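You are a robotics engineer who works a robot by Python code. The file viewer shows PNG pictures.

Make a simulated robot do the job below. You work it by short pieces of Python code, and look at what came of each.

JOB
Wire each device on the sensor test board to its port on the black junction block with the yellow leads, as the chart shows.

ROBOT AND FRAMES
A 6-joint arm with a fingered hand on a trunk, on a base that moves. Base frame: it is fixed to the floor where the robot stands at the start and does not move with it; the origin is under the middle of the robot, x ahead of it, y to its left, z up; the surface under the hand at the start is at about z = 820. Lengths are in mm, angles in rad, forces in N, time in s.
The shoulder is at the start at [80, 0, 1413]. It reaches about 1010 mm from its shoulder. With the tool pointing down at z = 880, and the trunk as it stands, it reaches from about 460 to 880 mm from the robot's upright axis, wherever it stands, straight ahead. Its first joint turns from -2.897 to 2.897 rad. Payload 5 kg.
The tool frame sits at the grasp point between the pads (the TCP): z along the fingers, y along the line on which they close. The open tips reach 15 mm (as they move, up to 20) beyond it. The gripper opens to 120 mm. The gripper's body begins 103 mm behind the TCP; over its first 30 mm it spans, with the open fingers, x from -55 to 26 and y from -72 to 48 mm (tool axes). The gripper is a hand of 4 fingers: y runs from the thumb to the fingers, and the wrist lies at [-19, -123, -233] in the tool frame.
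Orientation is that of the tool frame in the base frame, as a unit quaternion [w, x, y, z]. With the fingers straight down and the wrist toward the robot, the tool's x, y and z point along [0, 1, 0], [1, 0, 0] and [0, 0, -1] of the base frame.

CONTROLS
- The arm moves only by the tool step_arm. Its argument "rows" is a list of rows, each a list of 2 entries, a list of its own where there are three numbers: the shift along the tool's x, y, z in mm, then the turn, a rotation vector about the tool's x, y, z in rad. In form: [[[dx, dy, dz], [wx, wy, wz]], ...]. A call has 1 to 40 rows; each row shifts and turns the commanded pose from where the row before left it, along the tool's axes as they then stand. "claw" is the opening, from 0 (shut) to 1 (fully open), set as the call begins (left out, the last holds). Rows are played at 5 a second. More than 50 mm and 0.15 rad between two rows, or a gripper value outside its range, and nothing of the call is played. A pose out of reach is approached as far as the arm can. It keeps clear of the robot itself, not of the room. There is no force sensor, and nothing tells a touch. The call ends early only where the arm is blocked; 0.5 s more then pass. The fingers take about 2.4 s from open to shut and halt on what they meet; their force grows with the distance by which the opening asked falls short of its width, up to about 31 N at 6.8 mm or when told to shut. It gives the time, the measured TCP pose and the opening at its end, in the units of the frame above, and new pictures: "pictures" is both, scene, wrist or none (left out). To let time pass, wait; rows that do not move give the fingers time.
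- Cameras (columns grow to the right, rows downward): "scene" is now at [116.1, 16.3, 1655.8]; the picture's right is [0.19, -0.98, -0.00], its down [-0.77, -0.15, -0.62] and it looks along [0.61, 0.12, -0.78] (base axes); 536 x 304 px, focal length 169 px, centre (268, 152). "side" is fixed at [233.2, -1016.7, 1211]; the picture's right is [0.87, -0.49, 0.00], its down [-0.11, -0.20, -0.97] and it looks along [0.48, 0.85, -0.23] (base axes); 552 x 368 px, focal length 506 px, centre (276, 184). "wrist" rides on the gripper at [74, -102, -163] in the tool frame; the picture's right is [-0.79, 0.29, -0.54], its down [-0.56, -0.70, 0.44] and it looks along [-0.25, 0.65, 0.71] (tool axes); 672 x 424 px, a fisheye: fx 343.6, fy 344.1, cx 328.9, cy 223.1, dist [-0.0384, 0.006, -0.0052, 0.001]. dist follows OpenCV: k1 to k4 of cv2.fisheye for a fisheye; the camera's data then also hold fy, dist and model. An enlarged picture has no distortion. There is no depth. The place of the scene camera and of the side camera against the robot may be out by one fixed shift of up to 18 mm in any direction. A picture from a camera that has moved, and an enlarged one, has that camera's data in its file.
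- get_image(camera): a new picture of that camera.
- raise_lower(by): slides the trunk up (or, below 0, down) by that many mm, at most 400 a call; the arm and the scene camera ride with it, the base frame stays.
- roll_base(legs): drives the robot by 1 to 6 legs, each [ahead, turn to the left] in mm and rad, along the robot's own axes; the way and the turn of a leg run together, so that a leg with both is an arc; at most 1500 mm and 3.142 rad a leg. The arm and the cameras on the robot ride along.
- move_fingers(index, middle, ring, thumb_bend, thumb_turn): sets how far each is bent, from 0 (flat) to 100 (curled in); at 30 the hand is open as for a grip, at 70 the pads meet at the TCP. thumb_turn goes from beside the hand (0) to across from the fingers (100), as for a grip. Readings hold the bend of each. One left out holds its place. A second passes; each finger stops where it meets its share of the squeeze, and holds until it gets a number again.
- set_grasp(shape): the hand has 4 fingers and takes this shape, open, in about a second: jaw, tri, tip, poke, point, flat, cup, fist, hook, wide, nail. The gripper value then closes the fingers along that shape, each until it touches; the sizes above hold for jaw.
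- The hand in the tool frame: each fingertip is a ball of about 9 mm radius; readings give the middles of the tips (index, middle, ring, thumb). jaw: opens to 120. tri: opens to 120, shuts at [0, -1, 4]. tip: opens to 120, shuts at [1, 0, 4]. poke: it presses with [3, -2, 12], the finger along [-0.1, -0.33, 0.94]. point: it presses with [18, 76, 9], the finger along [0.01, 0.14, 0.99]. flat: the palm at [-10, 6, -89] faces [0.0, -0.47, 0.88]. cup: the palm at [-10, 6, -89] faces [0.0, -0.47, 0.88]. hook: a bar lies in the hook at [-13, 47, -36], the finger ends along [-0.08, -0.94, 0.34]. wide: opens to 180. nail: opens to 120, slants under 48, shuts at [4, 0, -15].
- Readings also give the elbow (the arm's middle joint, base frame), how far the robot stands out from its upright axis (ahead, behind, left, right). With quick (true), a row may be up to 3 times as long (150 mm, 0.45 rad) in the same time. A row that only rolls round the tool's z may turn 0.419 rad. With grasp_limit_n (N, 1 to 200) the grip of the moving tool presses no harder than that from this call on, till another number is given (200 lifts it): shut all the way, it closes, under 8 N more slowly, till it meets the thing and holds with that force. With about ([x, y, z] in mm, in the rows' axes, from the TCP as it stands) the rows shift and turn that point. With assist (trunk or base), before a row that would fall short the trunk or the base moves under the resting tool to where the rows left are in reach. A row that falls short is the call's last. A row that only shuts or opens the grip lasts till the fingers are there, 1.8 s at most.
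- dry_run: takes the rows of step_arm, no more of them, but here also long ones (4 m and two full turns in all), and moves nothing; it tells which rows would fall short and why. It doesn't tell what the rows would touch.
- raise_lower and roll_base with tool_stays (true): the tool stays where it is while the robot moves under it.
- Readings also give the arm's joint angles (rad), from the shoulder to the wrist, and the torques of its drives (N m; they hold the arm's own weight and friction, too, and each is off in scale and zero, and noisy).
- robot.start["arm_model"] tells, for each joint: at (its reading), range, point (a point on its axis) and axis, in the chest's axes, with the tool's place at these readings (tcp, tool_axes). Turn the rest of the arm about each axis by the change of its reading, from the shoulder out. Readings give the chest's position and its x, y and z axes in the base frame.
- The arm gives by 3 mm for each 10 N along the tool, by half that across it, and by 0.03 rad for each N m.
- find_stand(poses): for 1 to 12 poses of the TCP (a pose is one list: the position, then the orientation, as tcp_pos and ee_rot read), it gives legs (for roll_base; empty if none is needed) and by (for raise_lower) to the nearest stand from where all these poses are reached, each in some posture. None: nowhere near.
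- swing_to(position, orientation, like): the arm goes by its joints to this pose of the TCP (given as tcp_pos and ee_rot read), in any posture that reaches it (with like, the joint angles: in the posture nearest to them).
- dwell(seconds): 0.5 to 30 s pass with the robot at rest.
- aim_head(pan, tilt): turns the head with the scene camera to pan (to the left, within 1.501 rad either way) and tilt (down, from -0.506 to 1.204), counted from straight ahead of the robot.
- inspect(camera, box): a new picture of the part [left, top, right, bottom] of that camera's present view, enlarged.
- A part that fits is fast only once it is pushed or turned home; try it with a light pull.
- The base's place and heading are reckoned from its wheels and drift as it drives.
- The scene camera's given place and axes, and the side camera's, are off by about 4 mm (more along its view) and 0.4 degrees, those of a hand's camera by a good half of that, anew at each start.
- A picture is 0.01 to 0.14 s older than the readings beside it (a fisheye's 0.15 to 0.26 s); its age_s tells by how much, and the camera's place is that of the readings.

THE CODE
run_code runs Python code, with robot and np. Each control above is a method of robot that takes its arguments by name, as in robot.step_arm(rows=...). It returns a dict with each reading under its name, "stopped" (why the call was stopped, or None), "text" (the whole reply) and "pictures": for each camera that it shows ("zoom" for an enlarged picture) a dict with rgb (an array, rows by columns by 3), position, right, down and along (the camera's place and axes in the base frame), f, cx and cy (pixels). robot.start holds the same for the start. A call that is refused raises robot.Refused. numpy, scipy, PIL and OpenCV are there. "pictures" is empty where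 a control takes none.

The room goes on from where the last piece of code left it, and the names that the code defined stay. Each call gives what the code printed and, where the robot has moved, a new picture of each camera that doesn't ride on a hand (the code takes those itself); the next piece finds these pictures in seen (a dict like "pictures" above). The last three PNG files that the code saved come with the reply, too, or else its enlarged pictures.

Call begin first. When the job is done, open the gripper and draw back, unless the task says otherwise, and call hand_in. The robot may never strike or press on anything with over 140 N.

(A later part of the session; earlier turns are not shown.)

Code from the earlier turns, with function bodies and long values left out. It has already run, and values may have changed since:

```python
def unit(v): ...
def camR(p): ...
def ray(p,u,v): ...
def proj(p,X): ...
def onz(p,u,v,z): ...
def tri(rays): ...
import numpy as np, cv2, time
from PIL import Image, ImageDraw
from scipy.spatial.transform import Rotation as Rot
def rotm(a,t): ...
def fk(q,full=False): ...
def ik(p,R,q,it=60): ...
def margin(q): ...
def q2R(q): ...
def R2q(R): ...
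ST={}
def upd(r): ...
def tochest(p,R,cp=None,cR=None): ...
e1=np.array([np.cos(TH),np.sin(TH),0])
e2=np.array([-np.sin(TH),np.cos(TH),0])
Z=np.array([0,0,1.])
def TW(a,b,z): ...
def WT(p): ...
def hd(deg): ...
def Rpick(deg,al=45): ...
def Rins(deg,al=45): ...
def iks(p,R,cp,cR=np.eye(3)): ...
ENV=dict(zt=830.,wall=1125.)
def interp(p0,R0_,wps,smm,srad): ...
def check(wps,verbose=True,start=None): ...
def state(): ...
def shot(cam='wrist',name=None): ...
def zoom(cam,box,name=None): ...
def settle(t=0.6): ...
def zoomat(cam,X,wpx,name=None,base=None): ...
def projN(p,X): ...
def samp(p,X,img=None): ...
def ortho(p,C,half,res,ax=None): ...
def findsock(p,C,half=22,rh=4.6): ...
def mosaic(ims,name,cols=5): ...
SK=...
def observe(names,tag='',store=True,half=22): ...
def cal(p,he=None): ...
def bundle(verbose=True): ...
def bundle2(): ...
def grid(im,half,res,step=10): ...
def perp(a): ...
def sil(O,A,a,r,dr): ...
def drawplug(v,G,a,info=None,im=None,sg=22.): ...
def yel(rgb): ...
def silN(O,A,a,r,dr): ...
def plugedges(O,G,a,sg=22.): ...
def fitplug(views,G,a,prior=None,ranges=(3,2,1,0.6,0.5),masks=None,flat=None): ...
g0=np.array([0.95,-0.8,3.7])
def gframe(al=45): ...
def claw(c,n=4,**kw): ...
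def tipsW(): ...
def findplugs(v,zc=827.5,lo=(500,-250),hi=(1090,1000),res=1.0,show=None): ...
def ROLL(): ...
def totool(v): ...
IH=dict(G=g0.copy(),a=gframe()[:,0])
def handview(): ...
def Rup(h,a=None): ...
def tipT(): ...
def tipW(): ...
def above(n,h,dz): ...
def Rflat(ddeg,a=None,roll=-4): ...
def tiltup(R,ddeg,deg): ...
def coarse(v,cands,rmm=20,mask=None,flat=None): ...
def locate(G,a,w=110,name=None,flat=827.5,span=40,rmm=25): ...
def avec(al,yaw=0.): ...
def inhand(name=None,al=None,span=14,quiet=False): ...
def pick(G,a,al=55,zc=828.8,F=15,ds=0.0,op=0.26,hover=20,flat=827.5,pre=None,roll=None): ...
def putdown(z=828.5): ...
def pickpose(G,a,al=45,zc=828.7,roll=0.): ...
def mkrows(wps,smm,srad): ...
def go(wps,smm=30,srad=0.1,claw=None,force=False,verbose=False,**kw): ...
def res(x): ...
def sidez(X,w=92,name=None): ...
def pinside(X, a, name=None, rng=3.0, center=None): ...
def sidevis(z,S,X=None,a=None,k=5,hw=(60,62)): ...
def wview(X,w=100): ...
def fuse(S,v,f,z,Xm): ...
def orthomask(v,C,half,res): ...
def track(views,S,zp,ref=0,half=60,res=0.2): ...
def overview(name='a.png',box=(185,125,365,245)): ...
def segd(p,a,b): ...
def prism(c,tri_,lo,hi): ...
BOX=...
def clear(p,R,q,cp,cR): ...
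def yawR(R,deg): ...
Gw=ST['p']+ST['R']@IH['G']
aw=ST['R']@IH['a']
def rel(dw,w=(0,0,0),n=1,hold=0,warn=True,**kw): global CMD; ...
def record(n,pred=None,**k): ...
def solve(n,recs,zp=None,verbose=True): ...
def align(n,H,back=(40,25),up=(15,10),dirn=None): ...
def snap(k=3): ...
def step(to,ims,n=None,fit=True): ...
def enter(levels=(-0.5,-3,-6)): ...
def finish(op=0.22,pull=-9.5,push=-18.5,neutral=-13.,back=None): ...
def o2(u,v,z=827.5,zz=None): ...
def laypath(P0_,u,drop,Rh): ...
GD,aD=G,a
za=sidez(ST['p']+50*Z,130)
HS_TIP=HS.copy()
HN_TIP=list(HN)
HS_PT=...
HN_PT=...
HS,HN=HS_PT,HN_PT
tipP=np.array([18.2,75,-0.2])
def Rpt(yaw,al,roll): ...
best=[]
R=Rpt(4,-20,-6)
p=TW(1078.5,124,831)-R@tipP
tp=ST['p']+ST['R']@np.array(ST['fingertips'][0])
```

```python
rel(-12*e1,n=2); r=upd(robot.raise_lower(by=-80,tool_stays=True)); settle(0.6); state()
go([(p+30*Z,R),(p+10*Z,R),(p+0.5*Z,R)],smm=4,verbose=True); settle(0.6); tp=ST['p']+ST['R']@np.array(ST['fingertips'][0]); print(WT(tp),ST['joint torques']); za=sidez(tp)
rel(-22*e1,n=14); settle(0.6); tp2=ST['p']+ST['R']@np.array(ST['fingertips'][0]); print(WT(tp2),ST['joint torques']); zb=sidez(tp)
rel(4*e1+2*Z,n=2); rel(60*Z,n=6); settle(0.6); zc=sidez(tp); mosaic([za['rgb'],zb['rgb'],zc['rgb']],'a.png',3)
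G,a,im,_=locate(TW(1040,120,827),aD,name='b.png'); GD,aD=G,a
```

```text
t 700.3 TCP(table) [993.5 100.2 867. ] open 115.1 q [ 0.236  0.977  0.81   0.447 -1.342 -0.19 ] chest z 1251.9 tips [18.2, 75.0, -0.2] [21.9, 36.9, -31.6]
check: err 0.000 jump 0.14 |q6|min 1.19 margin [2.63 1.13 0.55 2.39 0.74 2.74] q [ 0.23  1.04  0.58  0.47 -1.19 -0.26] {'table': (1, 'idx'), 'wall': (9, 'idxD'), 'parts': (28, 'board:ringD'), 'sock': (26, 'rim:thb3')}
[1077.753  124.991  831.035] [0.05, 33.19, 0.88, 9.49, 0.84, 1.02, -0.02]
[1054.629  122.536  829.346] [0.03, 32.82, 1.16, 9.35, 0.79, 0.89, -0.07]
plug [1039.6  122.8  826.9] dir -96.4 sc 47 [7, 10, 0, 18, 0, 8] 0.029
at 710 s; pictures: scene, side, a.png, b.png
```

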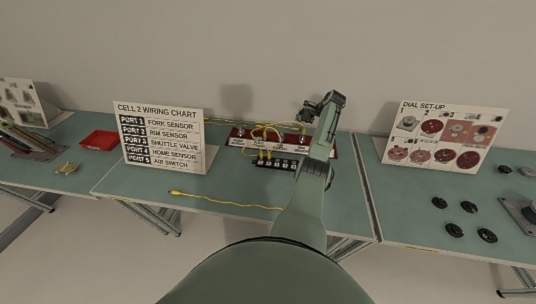

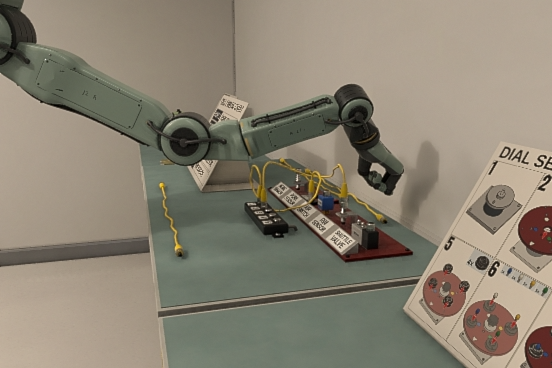

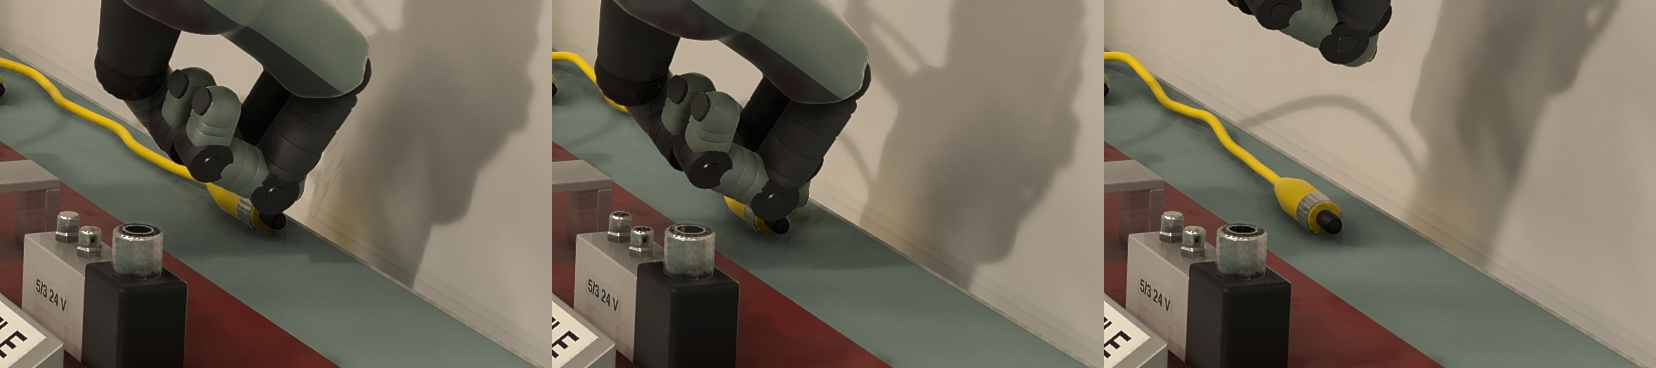

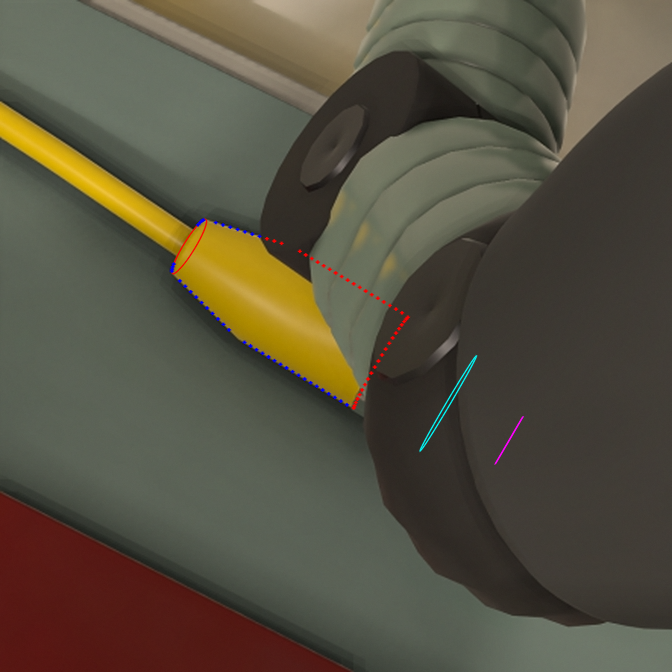

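```python
go([(ST['p']+110*Z-10*e1,ST['R']),(TW(960,80,1060),Rpick(-90,-10))],verbose=True)
r=upd(robot.set_grasp(shape='tip')); claw(0.24,n=10,grasp_limit_n=6); HS,HN=HS_TIP.copy(),HN_TIP
HS[2]=[8,40,-38,12]; HS[3]=[8,38,-105,16]; HS[9]=[-38,38,-105,16]
p,R=pickpose(GD,aD,al=-10,roll=-3); print(WT(R[:,1])); check([(p+100*Z,R),(p,R)])
go([(p+100*Z-5*e1,R),(p+45*Z,R)],smm=15); settle(0.6); G,a,im,_=locate(GD,aD,name='b.png'); sidez(ST['p']+10*Z,130,name='a.png');
```

```text
check: err 0.000 jump 0.08 |q6|min 1.47 margin [2.62 1.11 0.91 2.42 0.27 2.87] q [ 0.22  1.02  1.34  0.28 -1.74 -0.04] {'wall': (30, 'idxP'), 'sock': (39, 'rim:thb2')}
[ 0.984 -0.178  0.003]
check: err 0.000 jump 0.07 |q6|min 1.07 margin [2.66 1.15 0.76 2.61 0.32 2.88] q [ 0.11  0.94  0.8   0.11 -1.07  0.1 ] {'table': (-2, 'idx'), 'wall': (7, 'idxPIP'), 'parts': (12, 'board:thb'), 'sock': (21, 'rim:palm2')}
plug [1040.3  121.5  827.5] dir -95.8 sc 39 [10, 10, 11, 3, 0, 8] 0.039
at 721 s; pictures: scene, side, b.png, a.png
```

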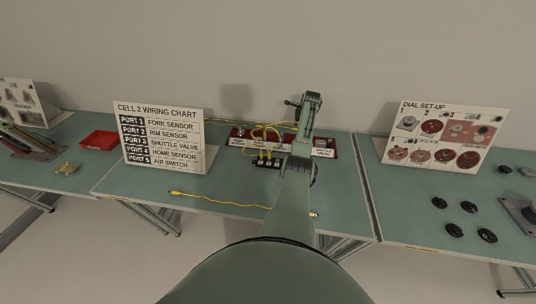

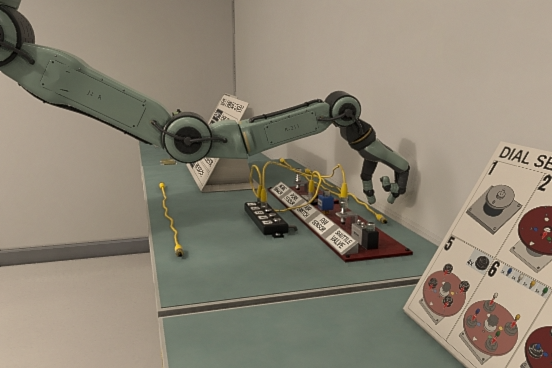

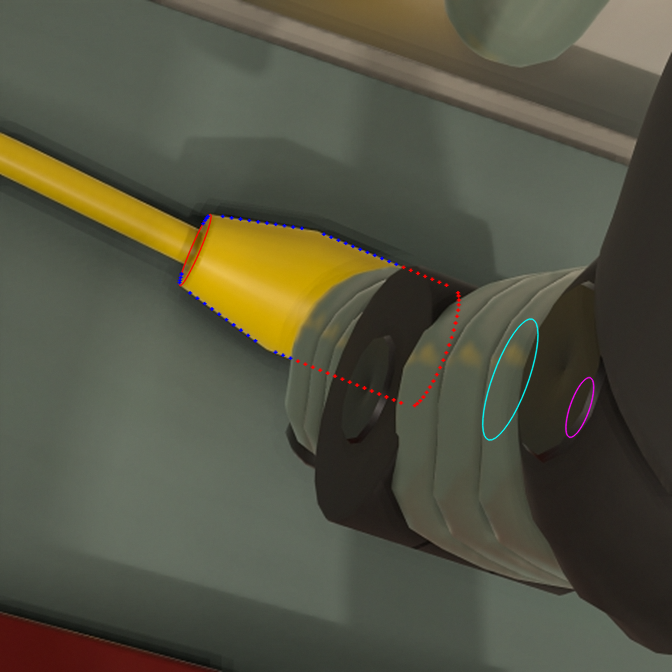

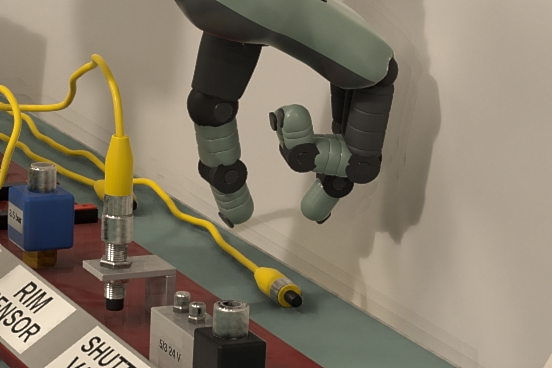

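```python
def grab(G,a,al,zc=828.8,F=15,roll=-3,fit=True):
    p,R=pickpose(G,a,al=al,zc=zc,roll=roll); w=Rot.from_matrix(R@ST['R'].T).as_rotvec()
    rel(p-ST['p']+6*Z,w=w,n=7); settle(0.5); rel(-6*Z+(p-ST['p'])*[1,1,0]*0.5,n=3); settle(0.5); print('down',np.round(tipsW(),1).tolist(),ST['joint torques'])
    claw(0.0,n=12,grasp_limit_n=6); settle(0.5)
    rel(12*Z,n=5); settle(0.5); IH.update(G=g0+gframe(al)@np.array([0,-1,-3]),a=avec(al)); i1=inhand(al=al,span=6)
    claw(0.0,n=5,grasp_limit_n=F); settle(1); i2=inhand(span=4)
    return [i1,i2]
ims=grab(G,a,-10); mosaic([cv2.resize(i,None,fx=.7,fy=.7) for i in ims],'a.png',3); sidez(ST['p']+10*Z,100,name='b.png');
```

```text
down [[1062.5, 115.2, 830.5], [1015.0, 121.9, 832.4]] [0.57, 29.95, 0.93, 7.91, 0.02, 1.14, -0.17]
inhand G [ 0.12 -1.75  9.5 ] rel g0 (along,y,up) [-0.5 -0.6 -5.9] alpha -12.3 yaw 1.3 [10, 10, 10, 0, 4, 8] 0.055 open 9.8
inhand G [ 0.49 -1.75 10.4 ] rel g0 (along,y,up) [-1.  -0.5 -6.7] alpha -12.2 yaw -0.7 [10, 10, 8, 0, 3, 8] 0.041 open 8.4
at 733 s; pictures: scene, side, a.png, b.png
```

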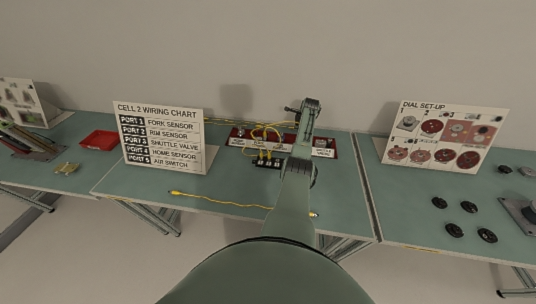

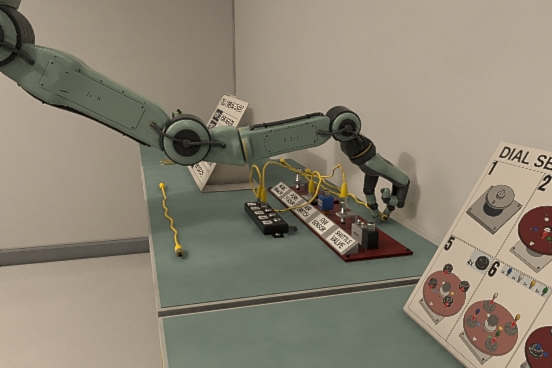

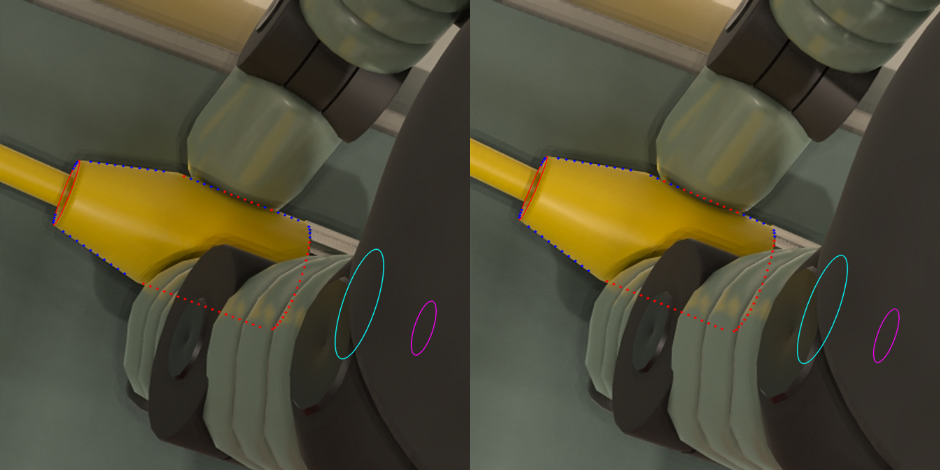

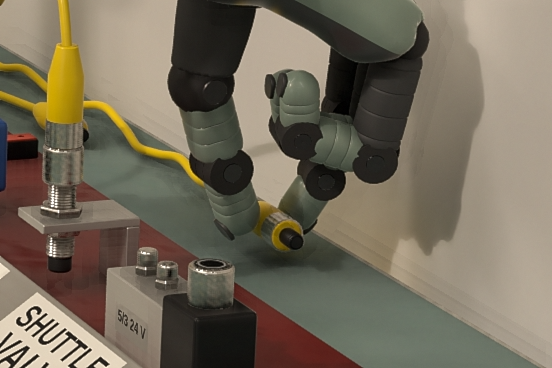

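```python
Rr=yawR(ST['R'],5); p0=ST['p'].copy(); z0=p0[2]
go([(TW(1036,60,z0+3),Rr),(TW(1032,-60,z0+3),Rr),(TW(1025,-135,z0),Rr)],smm=8,verbose=True); settle(0.6); inhand()
Gw=ST['p']+ST['R']@IH['G']; aw=ST['R']@IH['a']; print(WT(Gw),WT(aw))
putdown(); settle(0.5)
p,R=pickpose(Gw,aw,al=42,roll=-4); check([(p+60*Z,R),(p,R)])
go((p+60*Z,R),smm=12,srad=0.05); settle(0.6); G,a,im,_=locate(Gw,unit([aw[0],aw[1],0]),name='b.png'); sidez(ST['p']+TW(-50,60,0),160,name='a.png');
```

```text
check: err 0.117 jump 0.35 |q6|min 0.80 margin [2.4  0.85 0.01 2.42 0.91 2.48] q [ 0.47  1.31  0.05  0.45 -0.84 -0.52] {'table': (10, 'idx'), 'wall': (7, 'idxPIP'), 'parts': (7, 'board:thb'), 'sock': (34, 'rim:palm2')}
check: err 0.117 jump 0.35 |q6|min 0.80 margin [2.4  0.85 0.01 2.42 0.91 2.48] q [ 0.47  1.31  0.05  0.45 -0.84 -0.52] {'table': (10, 'idx'), 'wall': (7, 'idxPIP'), 'parts': (7, 'board:thb'), 'sock': (34, 'rim:palm2')}
Traceback (most recent call last):
  File "code102", line 3, in <module>
    go([(TW(1036,60,z0+3),Rr),(TW(1032,-60,z0+3),Rr),(TW(1025,-135,z0),Rr)],smm=8,verbose=True); settle(0.6); inhand()
    ~~^^^^^^^^^^^^^^^^^^^^^^^^^^^^^^^^^^^^^^^^^^^^^^^^^^^^^^^^^^^^^^^^^^^^^^^^^^^^^^^^^^^^^^^^^
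  File "code55", line 7, in go
    check(wps); raise RuntimeError('path refused by my check')
                ^^^^^^^^^^^^^^^^^^^^^^^^^^^^^^^^^^^^^^^^^^^^^^
RuntimeError: path refused by my check
at 733 s; pictures: none, as the robot has not moved
```

```python
r=upd(robot.raise_lower(by=-40,tool_stays=True)); settle(0.5)
go([(TW(1036,60,z0+3),Rr),(TW(1032,-40,z0+8),tiltup(Rr,-90,12)),(TW(1025,-135,z0+5),tiltup(Rr,-90,24))],smm=8,srad=0.04,verbose=True); settle(0.6); inhand()
Gw=ST['p']+ST['R']@IH['G']; aw=ST['R']@IH['a']; print(WT(Gw),WT(aw)); overview('a.png',(200,95,380,215)); shot('wrist','b.png');
```

```text
check: err 0.000 jump 0.07 |q6|min 1.01 margin [2.52 1.07 0.59 2.63 0.8  2.64] q [ 0.35  1.1   0.63 -0.01 -1.01 -0.36] {'table': (11, 'idx'), 'wall': (8, 'idxPIP'), 'parts': (10, 'board:thb'), 'sock': (34, 'rim:palm2')}
inhand G [ 0.43 -1.85 10.15] rel g0 (along,y,up) [-0.2 -0.7 -6.5] alpha -5.6 yaw 3.7 [10, 10, 9, 0, 3, 8] 0.035 open 8.2
[1023.789 -136.52   839.803] [ 0.044 -0.939  0.342]
at 742 s; pictures: scene, side, a.png, b.png
```

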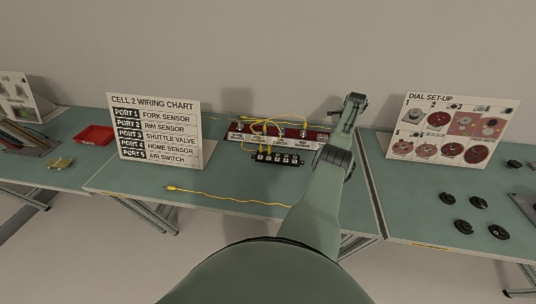

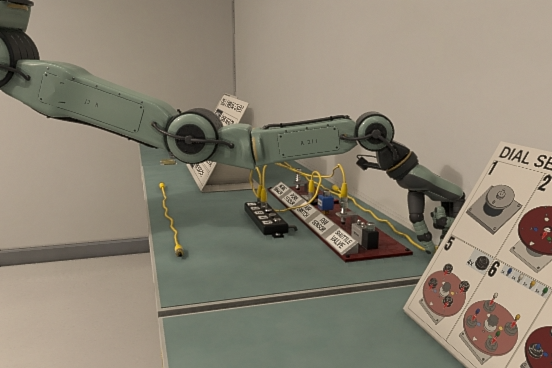

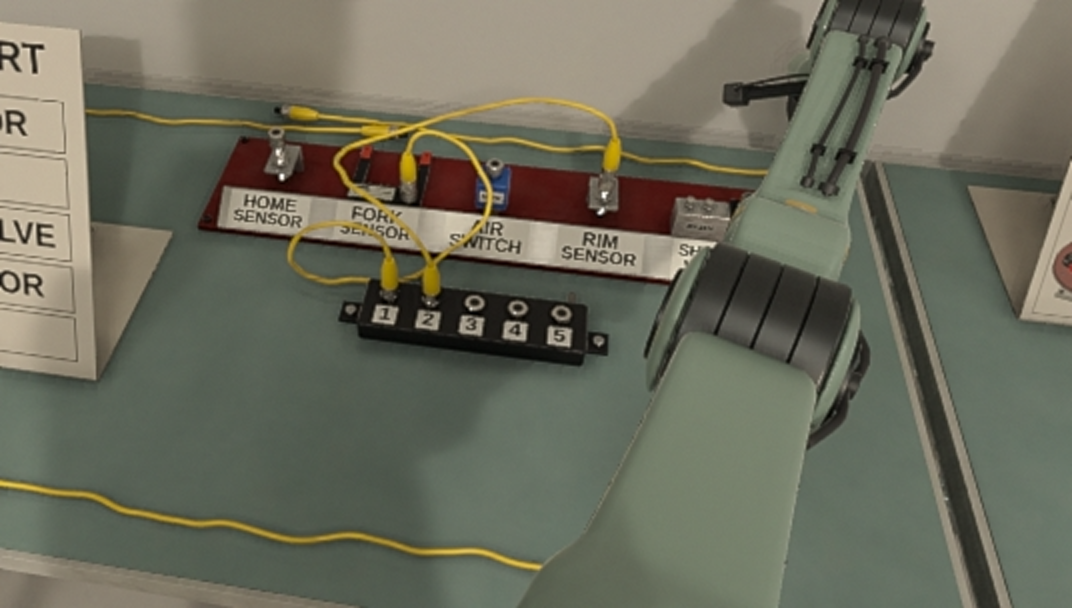

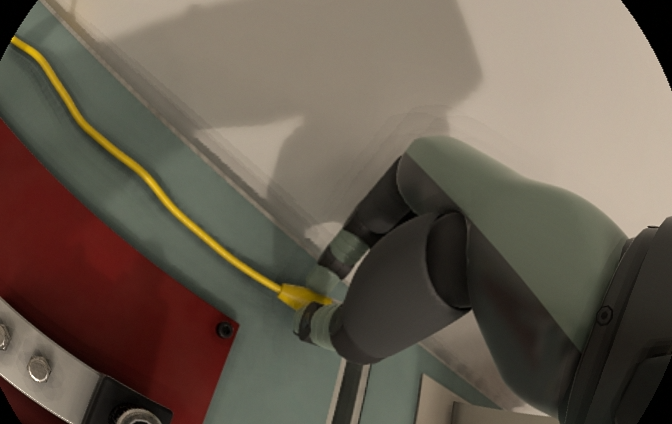

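```python
claw(0.0,n=3,grasp_limit_n=5); rel(-11*Z,n=6); settle(0.5); inhand(); aw=ST['R']@IH['a']; Gw=ST['p']+ST['R']@IH['G']
claw(0.24,n=7,grasp_limit_n=5); rel(45*Z,n=5); settle(0.5)
p,R=pickpose(Gw,aw,al=42,roll=-4); check([(p+50*Z,R),(p,R)])
go((p+50*Z,R),smm=12,srad=0.05); settle(0.6); G,a,im,_=locate(Gw,unit([aw[0],aw[1],0]),name='b.png'); sidez(ST['p']+TW(-50,80,0),160,name='a.png');
p,R=pickpose(G,a,al=42,roll=-4); check([(p,R)]);
```

```text
inhand G [ 0.26 -1.83 11.45] rel g0 (along,y,up) [ 1.7 -0.6 -7.6] alpha 7.8 yaw 2.7 [10, 10, 10, 0, 0, 8] 0.034 open 6.7
check: err 0.000 jump 0.06 |q6|min 0.88 margin [2.54 1.07 0.69 2.38 0.93 2.57] q [ 0.23  0.95  0.77 -0.49 -0.88 -0.36] {'table': (-1, 'idx'), 'wall': (19, 'idxK'), 'parts': (9, 'shutb:cam'), 'sock': (26, 'rim:cam')}
plug [1026.3 -137.7  827.1] dir -88.7 sc 78 [10, 10, 18, 18, 21, 8] 0.039
check: err 0.000 jump 0.05 |q6|min 0.88 margin [2.63 1.21 0.73 2.38 1.04 2.58] q [ 0.23  0.95  0.76 -0.48 -0.88 -0.37] {'table': (-1, 'idx'), 'wall': (21, 'ringK'), 'parts': (9, 'shutb:cam'), 'sock': (26, 'rim:cam')}
at 753 s; pictures: scene, side, b.png, a.png
```

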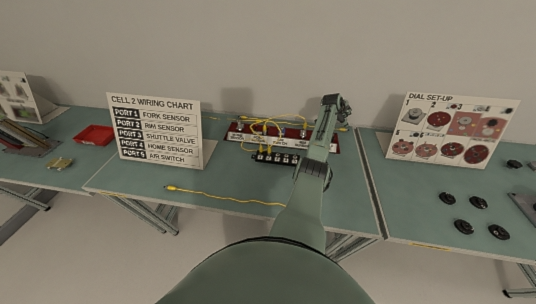

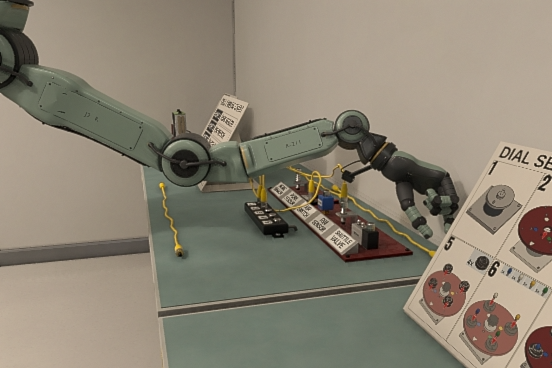

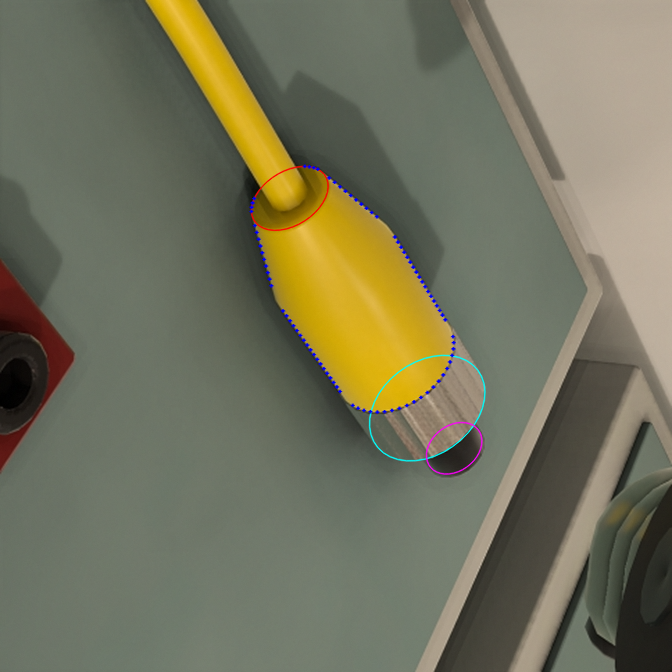

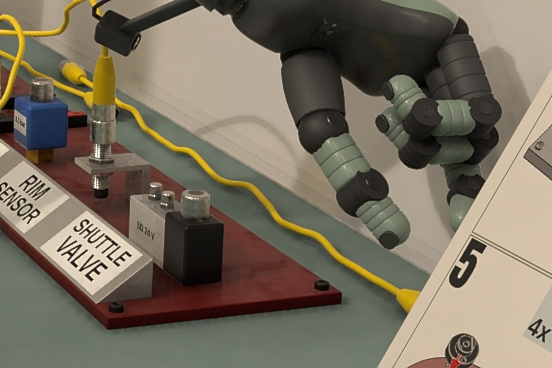

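```python
ims=pick(G,a,al=42); mosaic([cv2.resize(i,None,fx=.7,fy=.7) for i in ims],'a.png',3); state()
```

```text
plug [1023.6 -136.7  827.7] dir -88.5 sc 78 [10, 10, 18, 18, 21, 8] 0.047
down [[1048.0, -134.5, 830.2], [998.7, -137.2, 831.4]] [-0.72, 29.5, 0.95, 8.45, -0.26, 0.95, 0.15]
inhand G [ 3.41 -1.88  7.19] rel g0 (along,y,up) [ 0.5 -0.7 -4.3] alpha 42.0 yaw 2.0 [10, 10, 16, 6, 0, 8] 0.017 open 6.2
inhand G [ 3.28 -1.45  7.21] rel g0 (along,y,up) [ 0.6 -0.3 -4.2] alpha 41.6 yaw 0.9 [10, 10, 16, 7, 0, 8] 0.018 open 6.0
t 765.0 TCP(table) [1024.4 -134.   844.2] open 6.0 q [ 0.225  0.942  0.815 -0.466 -0.915 -0.398] chest z 1211.2 tips [2.2, 13.2, 6.6] [0.5, -14.5, 4.5]
at 765 s; pictures: scene, side, a.png
```

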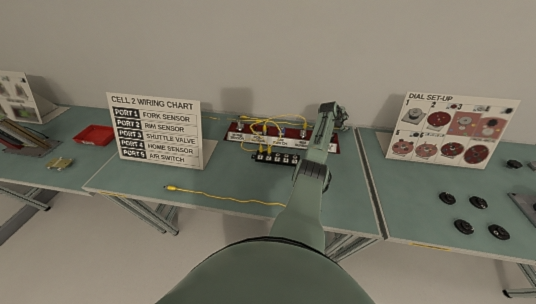

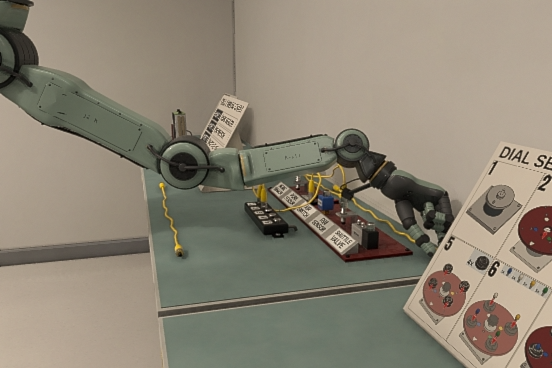

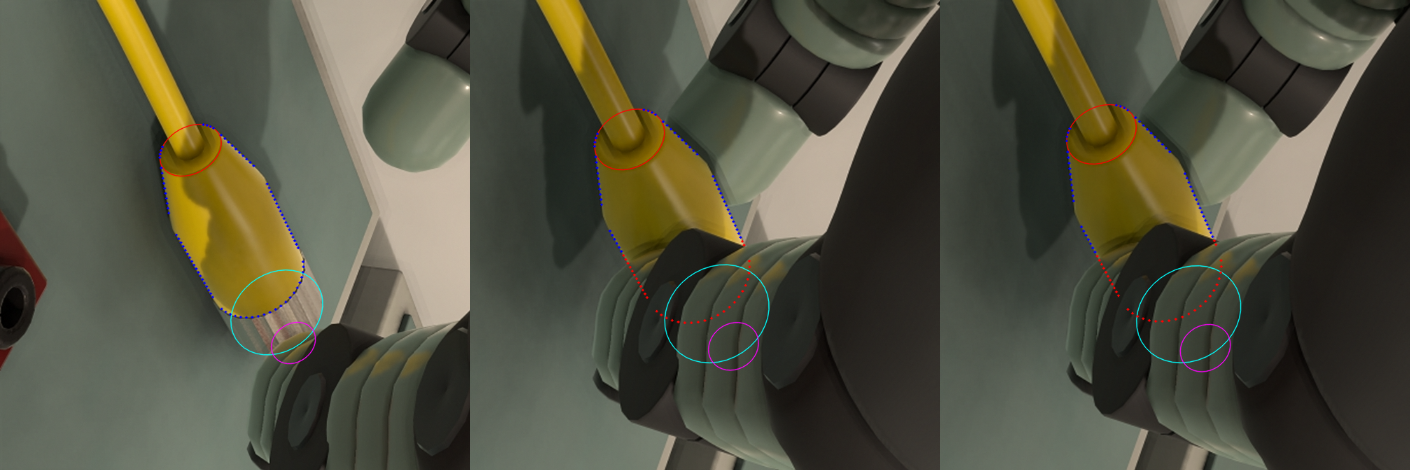

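```python
Rb=Rflat(-90)
go([(TW(1025,-135,930),tiltup(Rb,-90,5)),(TW(1022,-135,1060),tiltup(Rb,-90,30)),(TW(1020,-135,1130),tiltup(Rb,-90,45))],smm=12,srad=0.04,verbose=True); settle(0.5); inhand(); za=zoom('side',[250,60,500,227])
for k in range(2): r=upd(robot.raise_lower(by=110)); settle(0.3)
state(); inhand(); zb=zoom('side',[250,60,500,227]); mosaic([za['rgb'],zb['rgb']],'a.png',2)
```

```text
check: err 0.000 jump 0.05 |q6|min 0.95 margin [2.64 1.16 0.81 1.76 0.93 2.37] q [ 0.09  1.    1.09 -1.1  -0.95 -0.64] {'table': (28, 'idx'), 'wall': (20, 'idxK'), 'parts': (35, 'shutb:cam'), 'sock': (22, 'rim:cam')}
inhand G [ 3.29 -1.32  7.45] rel g0 (along,y,up) [ 0.7 -0.1 -4.4] alpha 41.3 yaw 0.9 [9, 10, 16, 6, 0, 8] 0.02 open 6.0
Traceback (most recent call last):
  File "code106", line 4, in <module>
    for k in range(2): r=upd(robot.raise_lower(by=110)); settle(0.3)
                                                         ~~~~~~^^^^^
  File "code11", line 2, in settle
    def settle(t=0.6): return upd(robot.dwell(seconds=t))
                                  ~~~~~~~~~~~^^^^^^^^^^^
Refused: 0.3 is not a number from 0.5 to 30
at 774 s; pictures: scene, side, 1133_zoom.png, 1134_zoom.png
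```

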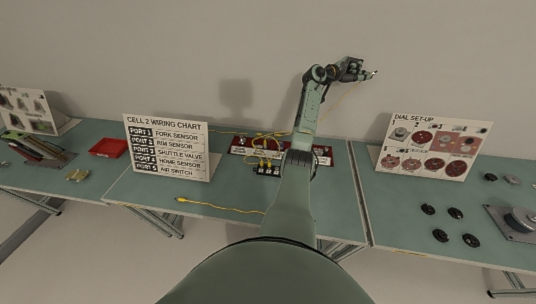

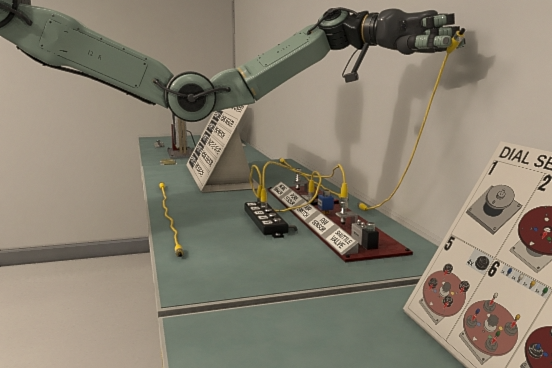

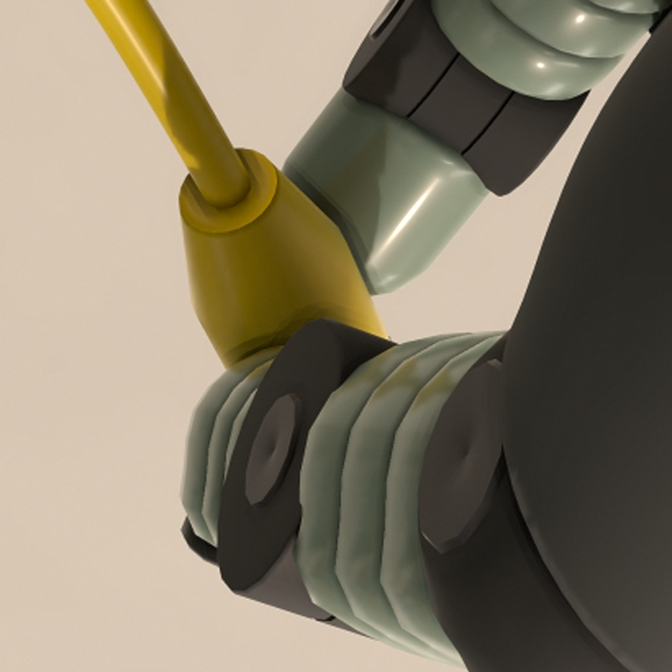

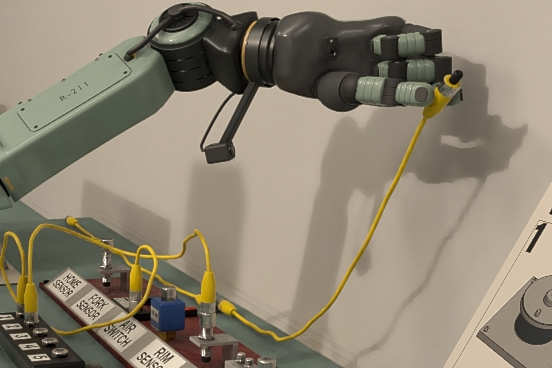

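```python
r=upd(robot.raise_lower(by=90)); settle(0.5); state()
Rh=tiltup(Rb,-90,55)
go([(TW(1018,-130,1400),Rh)],smm=4,verbose=True); settle(0.5)
r=upd(robot.raise_lower(by=130,tool_stays=True)); settle(0.5); state()
go([(TW(1010,-130,1430),Rh)],smm=1.5); settle(1); inhand(); zoom('side',[300,140,500,273],'a.png');
```

```text
t 776.1 TCP(table) [1018.8 -136.  1330.3] open 5.7 q [ 0.096  1.007  1.093 -1.087 -0.956 -0.642] chest z 1410.5 tips [1.6, 14.4, 5.7] [0.5, -14.5, 4.5]
check: err 0.000 jump 0.03 |q6|min 0.89 margin [2.77 1.13 1.06 1.66 1.07 2.28] q [ 0.08  1.04  1.11 -1.2  -0.89 -0.72] {'wall': (27, 'idxK')}
t 784.5 TCP(table) [1018.5 -130.6 1399.2] open 6.7 q [ 0.086  0.892  1.012 -1.403 -0.826 -0.408] chest z 1539.8 tips [1.6, 14.4, 5.7] [0.3, -13.8, 3.4]
inhand G [ 3.59 -0.9   7.47] rel g0 (along,y,up) [ 0.4  0.3 -4.6] alpha 39.8 yaw -1.9 [9, 10, 16, 8, 0, 8] 0.02 open 6.8
at 791 s; pictures: scene, side, a.png
```

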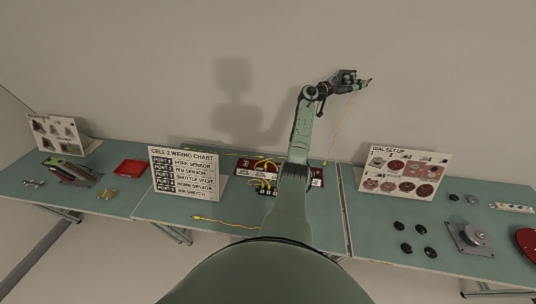

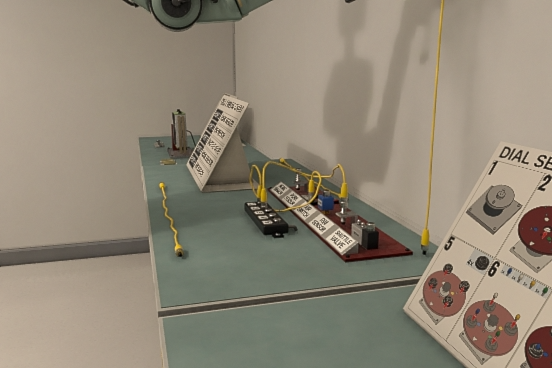

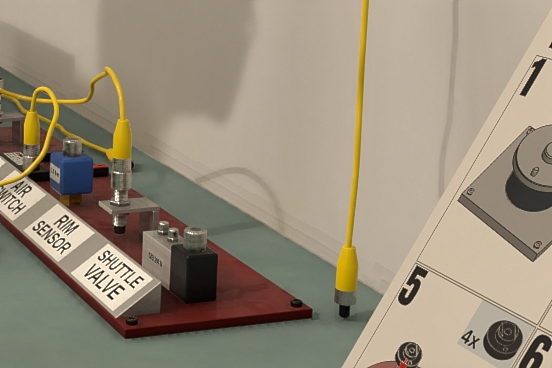

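```python
go([(TW(1005,-135,1455),Rh),(TW(900,-140,1455),Rh),(TW(615,-135,1442),Rh)],smm=6,verbose=True); settle(10); inhand()
rear=ST['p']+ST['R']@(IH['G']-22*IH['a']); print(WT(rear))
z=sidez(np.r_[rear[:2],850],name='a.png'); print(proj(z,np.r_[rear[:2],820]+20*e2),proj(z,np.r_[rear[:2],850]+20*e2))
```

```text
check: err 0.000 jump 0.10 |q6|min 0.86 margin [2.62 1.25 0.02 1.57 0.89 1.68] q [ 0.24  0.14  2.55 -0.75 -1.12 -1.32] {'wall': (39, 'idxK')}
inhand G [ 3.24 -0.95  8.04] rel g0 (along,y,up) [ 0.9  0.3 -4.8] alpha 37.8 yaw 0.7 [9, 10, 17, 6, 0, 8] 0.025 open 5.9
[ 616.952 -131.559 1421.367]
[263.927 250.923] [261.952 158.424]
at 816 s; pictures: scene, side, a.png
```

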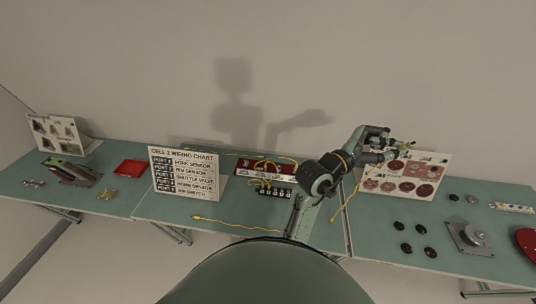

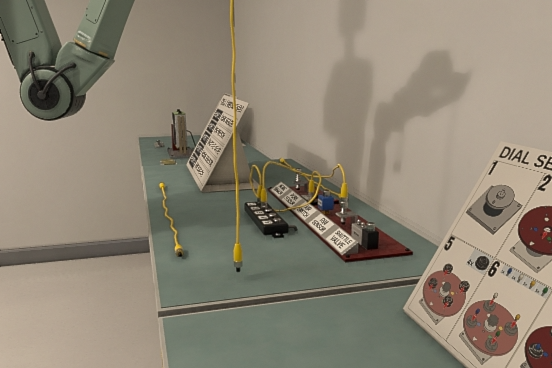

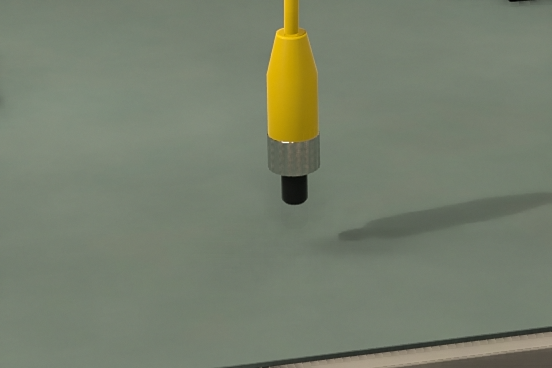

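```python
P0_=ST['p'].copy(); u=hd(48)
go(laypath(P0_,u,14,Rh),smm=4,verbose=True); settle(1); SC=overview('b.png'); inhand()
r=upd(robot.raise_lower(by=-170,tool_stays=True)); settle(0.5); state()
H=85; p,R=above('shut',H,50); pS=p-35*hd(H)
go([(TW(850,-20,1220),tiltup(Rb,-90,20)),(TW(895,-50,1120),Rpick(-90,5)),(TW(910,-70,1050),Rins(90,60)),(pS+25*Z,R),(pS,R)],smm=14,srad=0.06,verbose=True); settle(0.8); inhand(); shot('wrist','a.png'); sidez(SK['shut']+20*Z,name='c.png');
```

```text
check: err 0.000 jump 0.05 |q6|min 1.08 margin [2.62 1.27 0.04 1.5  0.85 1.72] q [-0.22  0.24  2.01 -1.36 -1.16 -0.76] {}
inhand G [ 3.67 -0.86  8.1 ] rel g0 (along,y,up) [ 0.6  0.4 -5.1] alpha 38.4 yaw -0.2 [9, 10, 16, 7, 0, 8] 0.022 open 5.9
t 834.5 TCP(table) [ 758.3   22.2 1348.1] open 5.9 q [-0.22   0.545  2.166 -1.199 -1.29  -1.222] chest z 1372.9 tips [1.6, 14.4, 5.7] [0.0, -14.7, 3.4]
check: err 0.000 jump 0.11 |q6|min 1.26 margin [2.2  1.15 0.35 1.69 0.23 1.83] q [ 0.67  1.02  0.38  1.08 -1.26 -0.47] {}
inhand G [ 4.28 -0.8   8.22] rel g0 (along,y,up) [-0.1  0.5 -5.6] alpha 34.9 yaw -2.0 [9, 10, 15, 7, 0, 8] 0.021 open 6.5
at 846 s; pictures: scene, side, b.png, a.png, c.png
```

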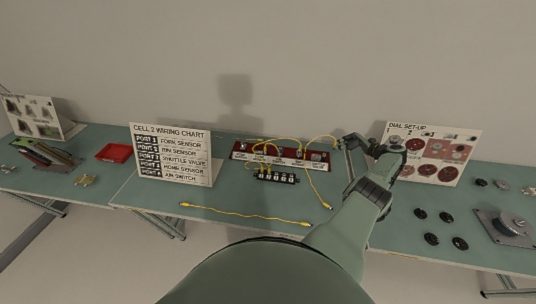

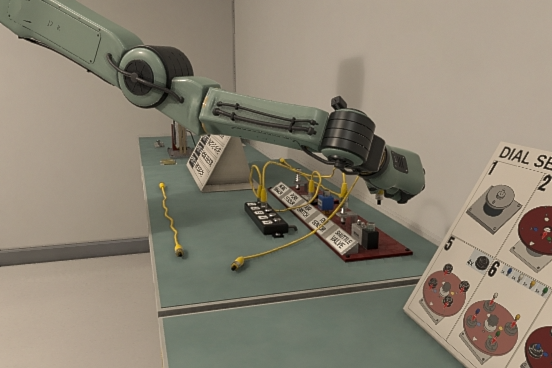

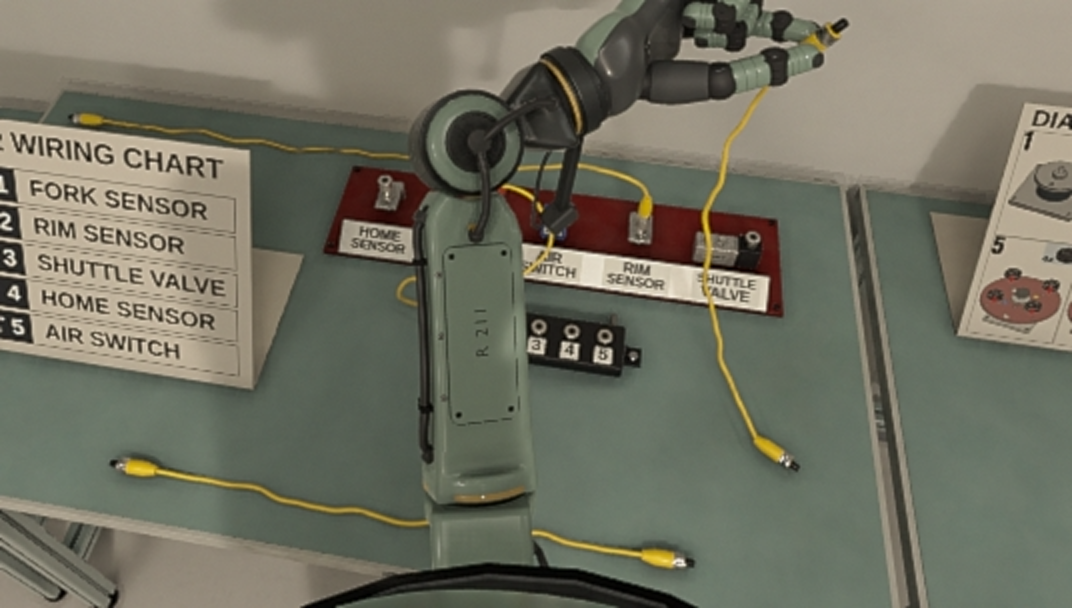

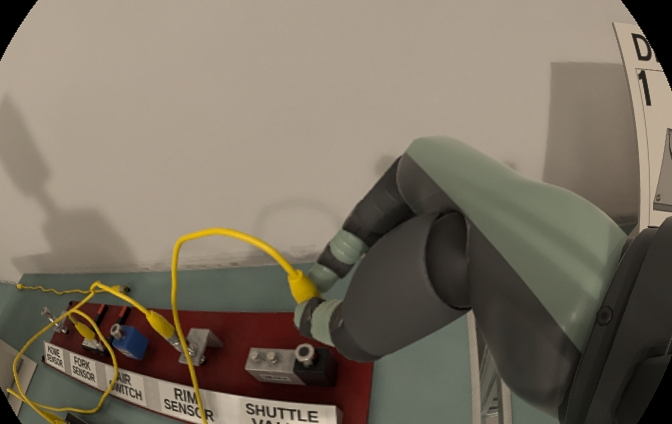

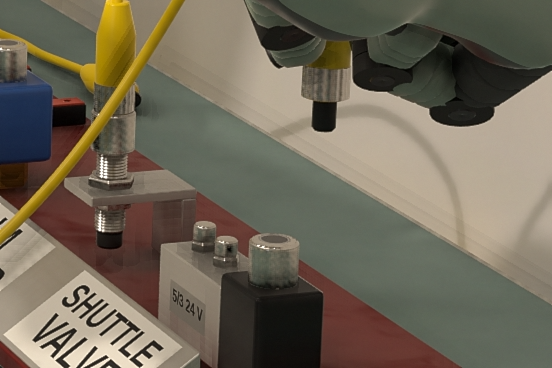

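```python
r=upd(robot.raise_lower(by=-90,tool_stays=True)); settle(0.6); state(); p,R=above('shut',H,0); check([(p-38*hd(H)+15*Z,R),(p-12*Z,R)])
align('shut',H,back=(38,25))
```

```text
t 848.7 TCP(table) [915.4 -96.8 964.5] open 6.1 q [ 0.667  0.944  0.798  1.012 -1.436 -0.164] chest z 1281.7 tips [2.2, 14.3, 6.4] [-0.3, -12.8, 2.8]
check: err 0.000 jump 0.11 |q6|min 1.33 margin [2.18 1.19 0.56 1.76 0.61 2.68] q [ 0.63  0.87  0.72  1.09 -1.33 -0.28] {'dial': (44, 'palm'), 'parts': (21, 'shutb:thb'), 'sock': (12, 'shut:thb')}
0 tip-S [ -2.04 -37.98  14.62] cmd [ -2.4 -38.5  15.5] sock True side 0.90 res 0.16 feat 15 al 34.1 [10, 10, 14, 7, 0, 8] dtip [-0.1 -0.2 -0.3] axis [-0.04  -0.006]
1 tip-S [ -0.93 -25.18  10.04] cmd [ -1.3 -25.5  10.5] sock False side 0.89 res 0.09 feat 15 al 33.9 [10, 10, 14, 7, 0, 8] dtip [-0.1 -0.2 -0.4] axis [-0.036 -0.004]
2 tip-S [-0.17  0.16  3.84] cmd [-0.2  0.2  3.8] sock False side 0.90 res 0.11 feat 6 al 34.9 [10, 10, 13, 6, 0, 8] dtip [0.2 0.5 0.8] axis [0.001 0.008]
  bias [0.04 0.56 0.16] depth 0.49 cost/obs 0.44
at 855 s; pictures: scene, side, a.png
```

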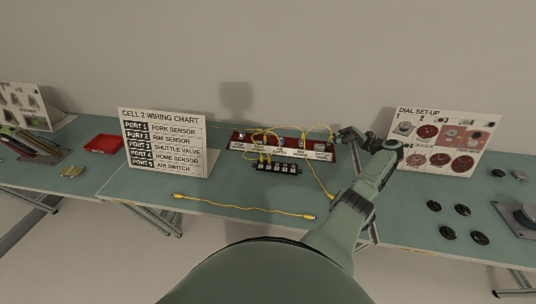

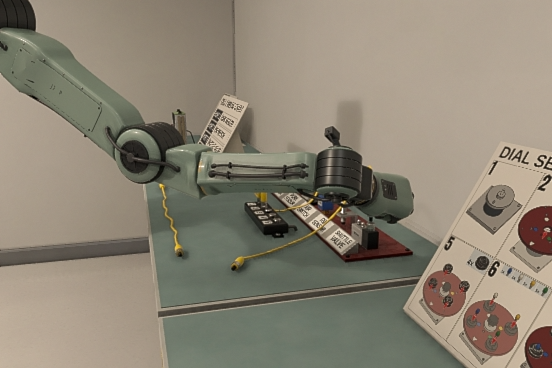

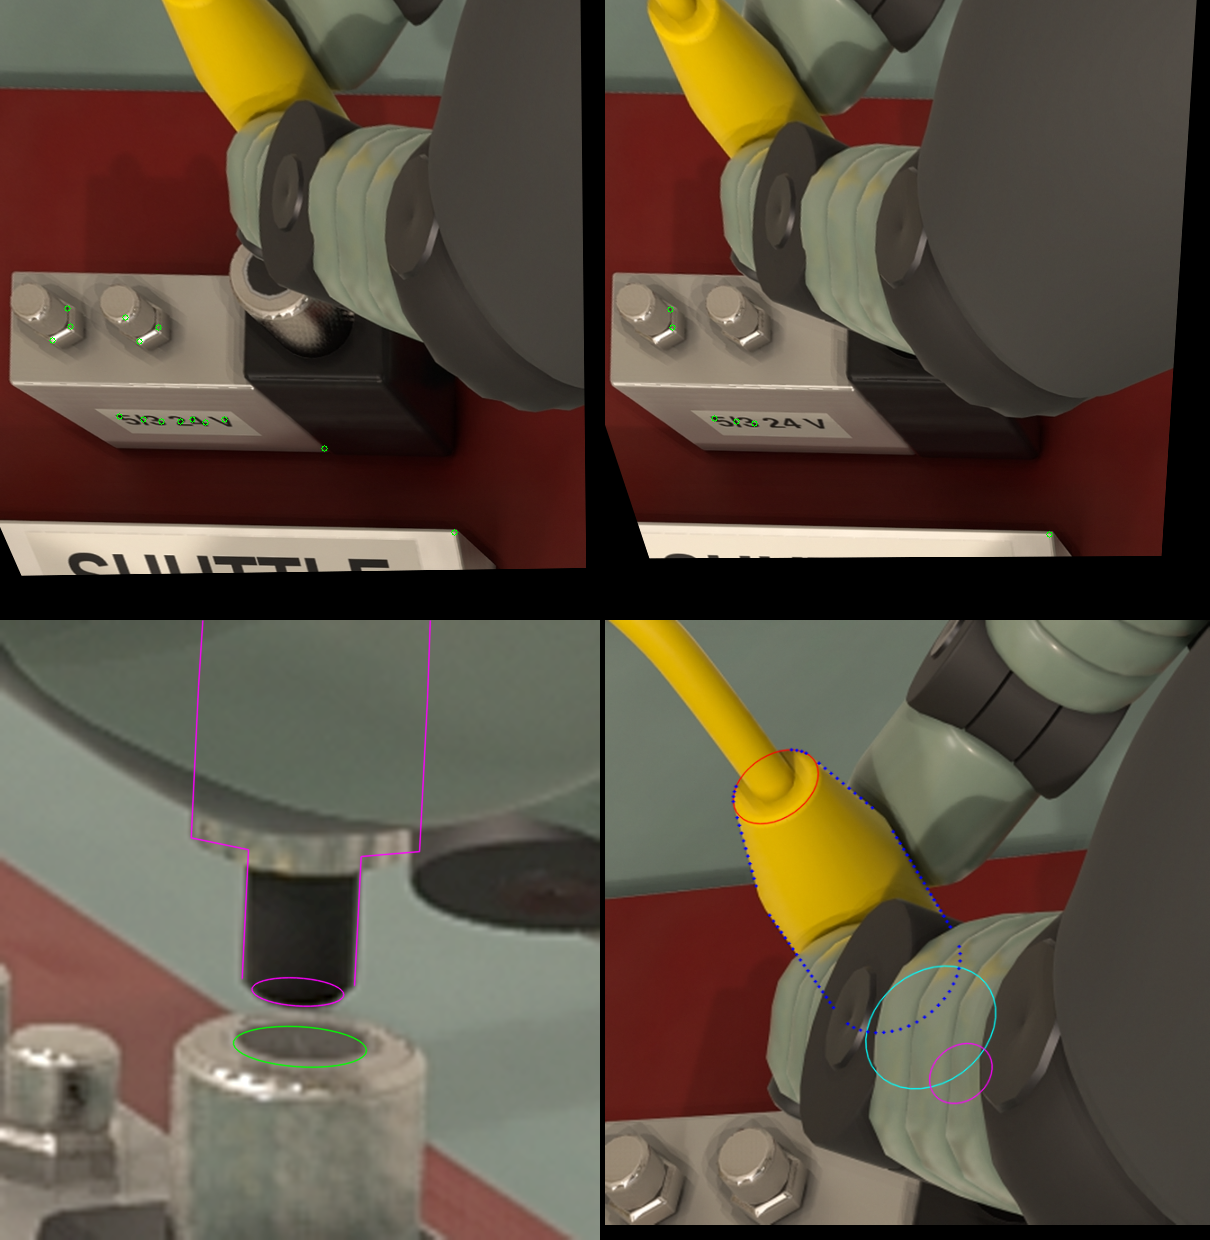

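```python
enter()
```

```text
cmd -0.5 dz read 0.4 tq [-2.3 -1.9 -0.1] ih [-0.1  0.  -6.1] al 36.0 yaw -0.4
cmd -3.0 dz read 0.4 tq [-4.3 -2.  -0.5] ih [-0.5  0.3 -6.1] al 36.9 yaw -1.0
cmd -6.0 dz read -0.2 tq [-6.7 -3.3 -0.7] ih [-0.8  0.5 -6.3] al 38.0 yaw -0.9
at 860 s; pictures: scene, side, a.png
```

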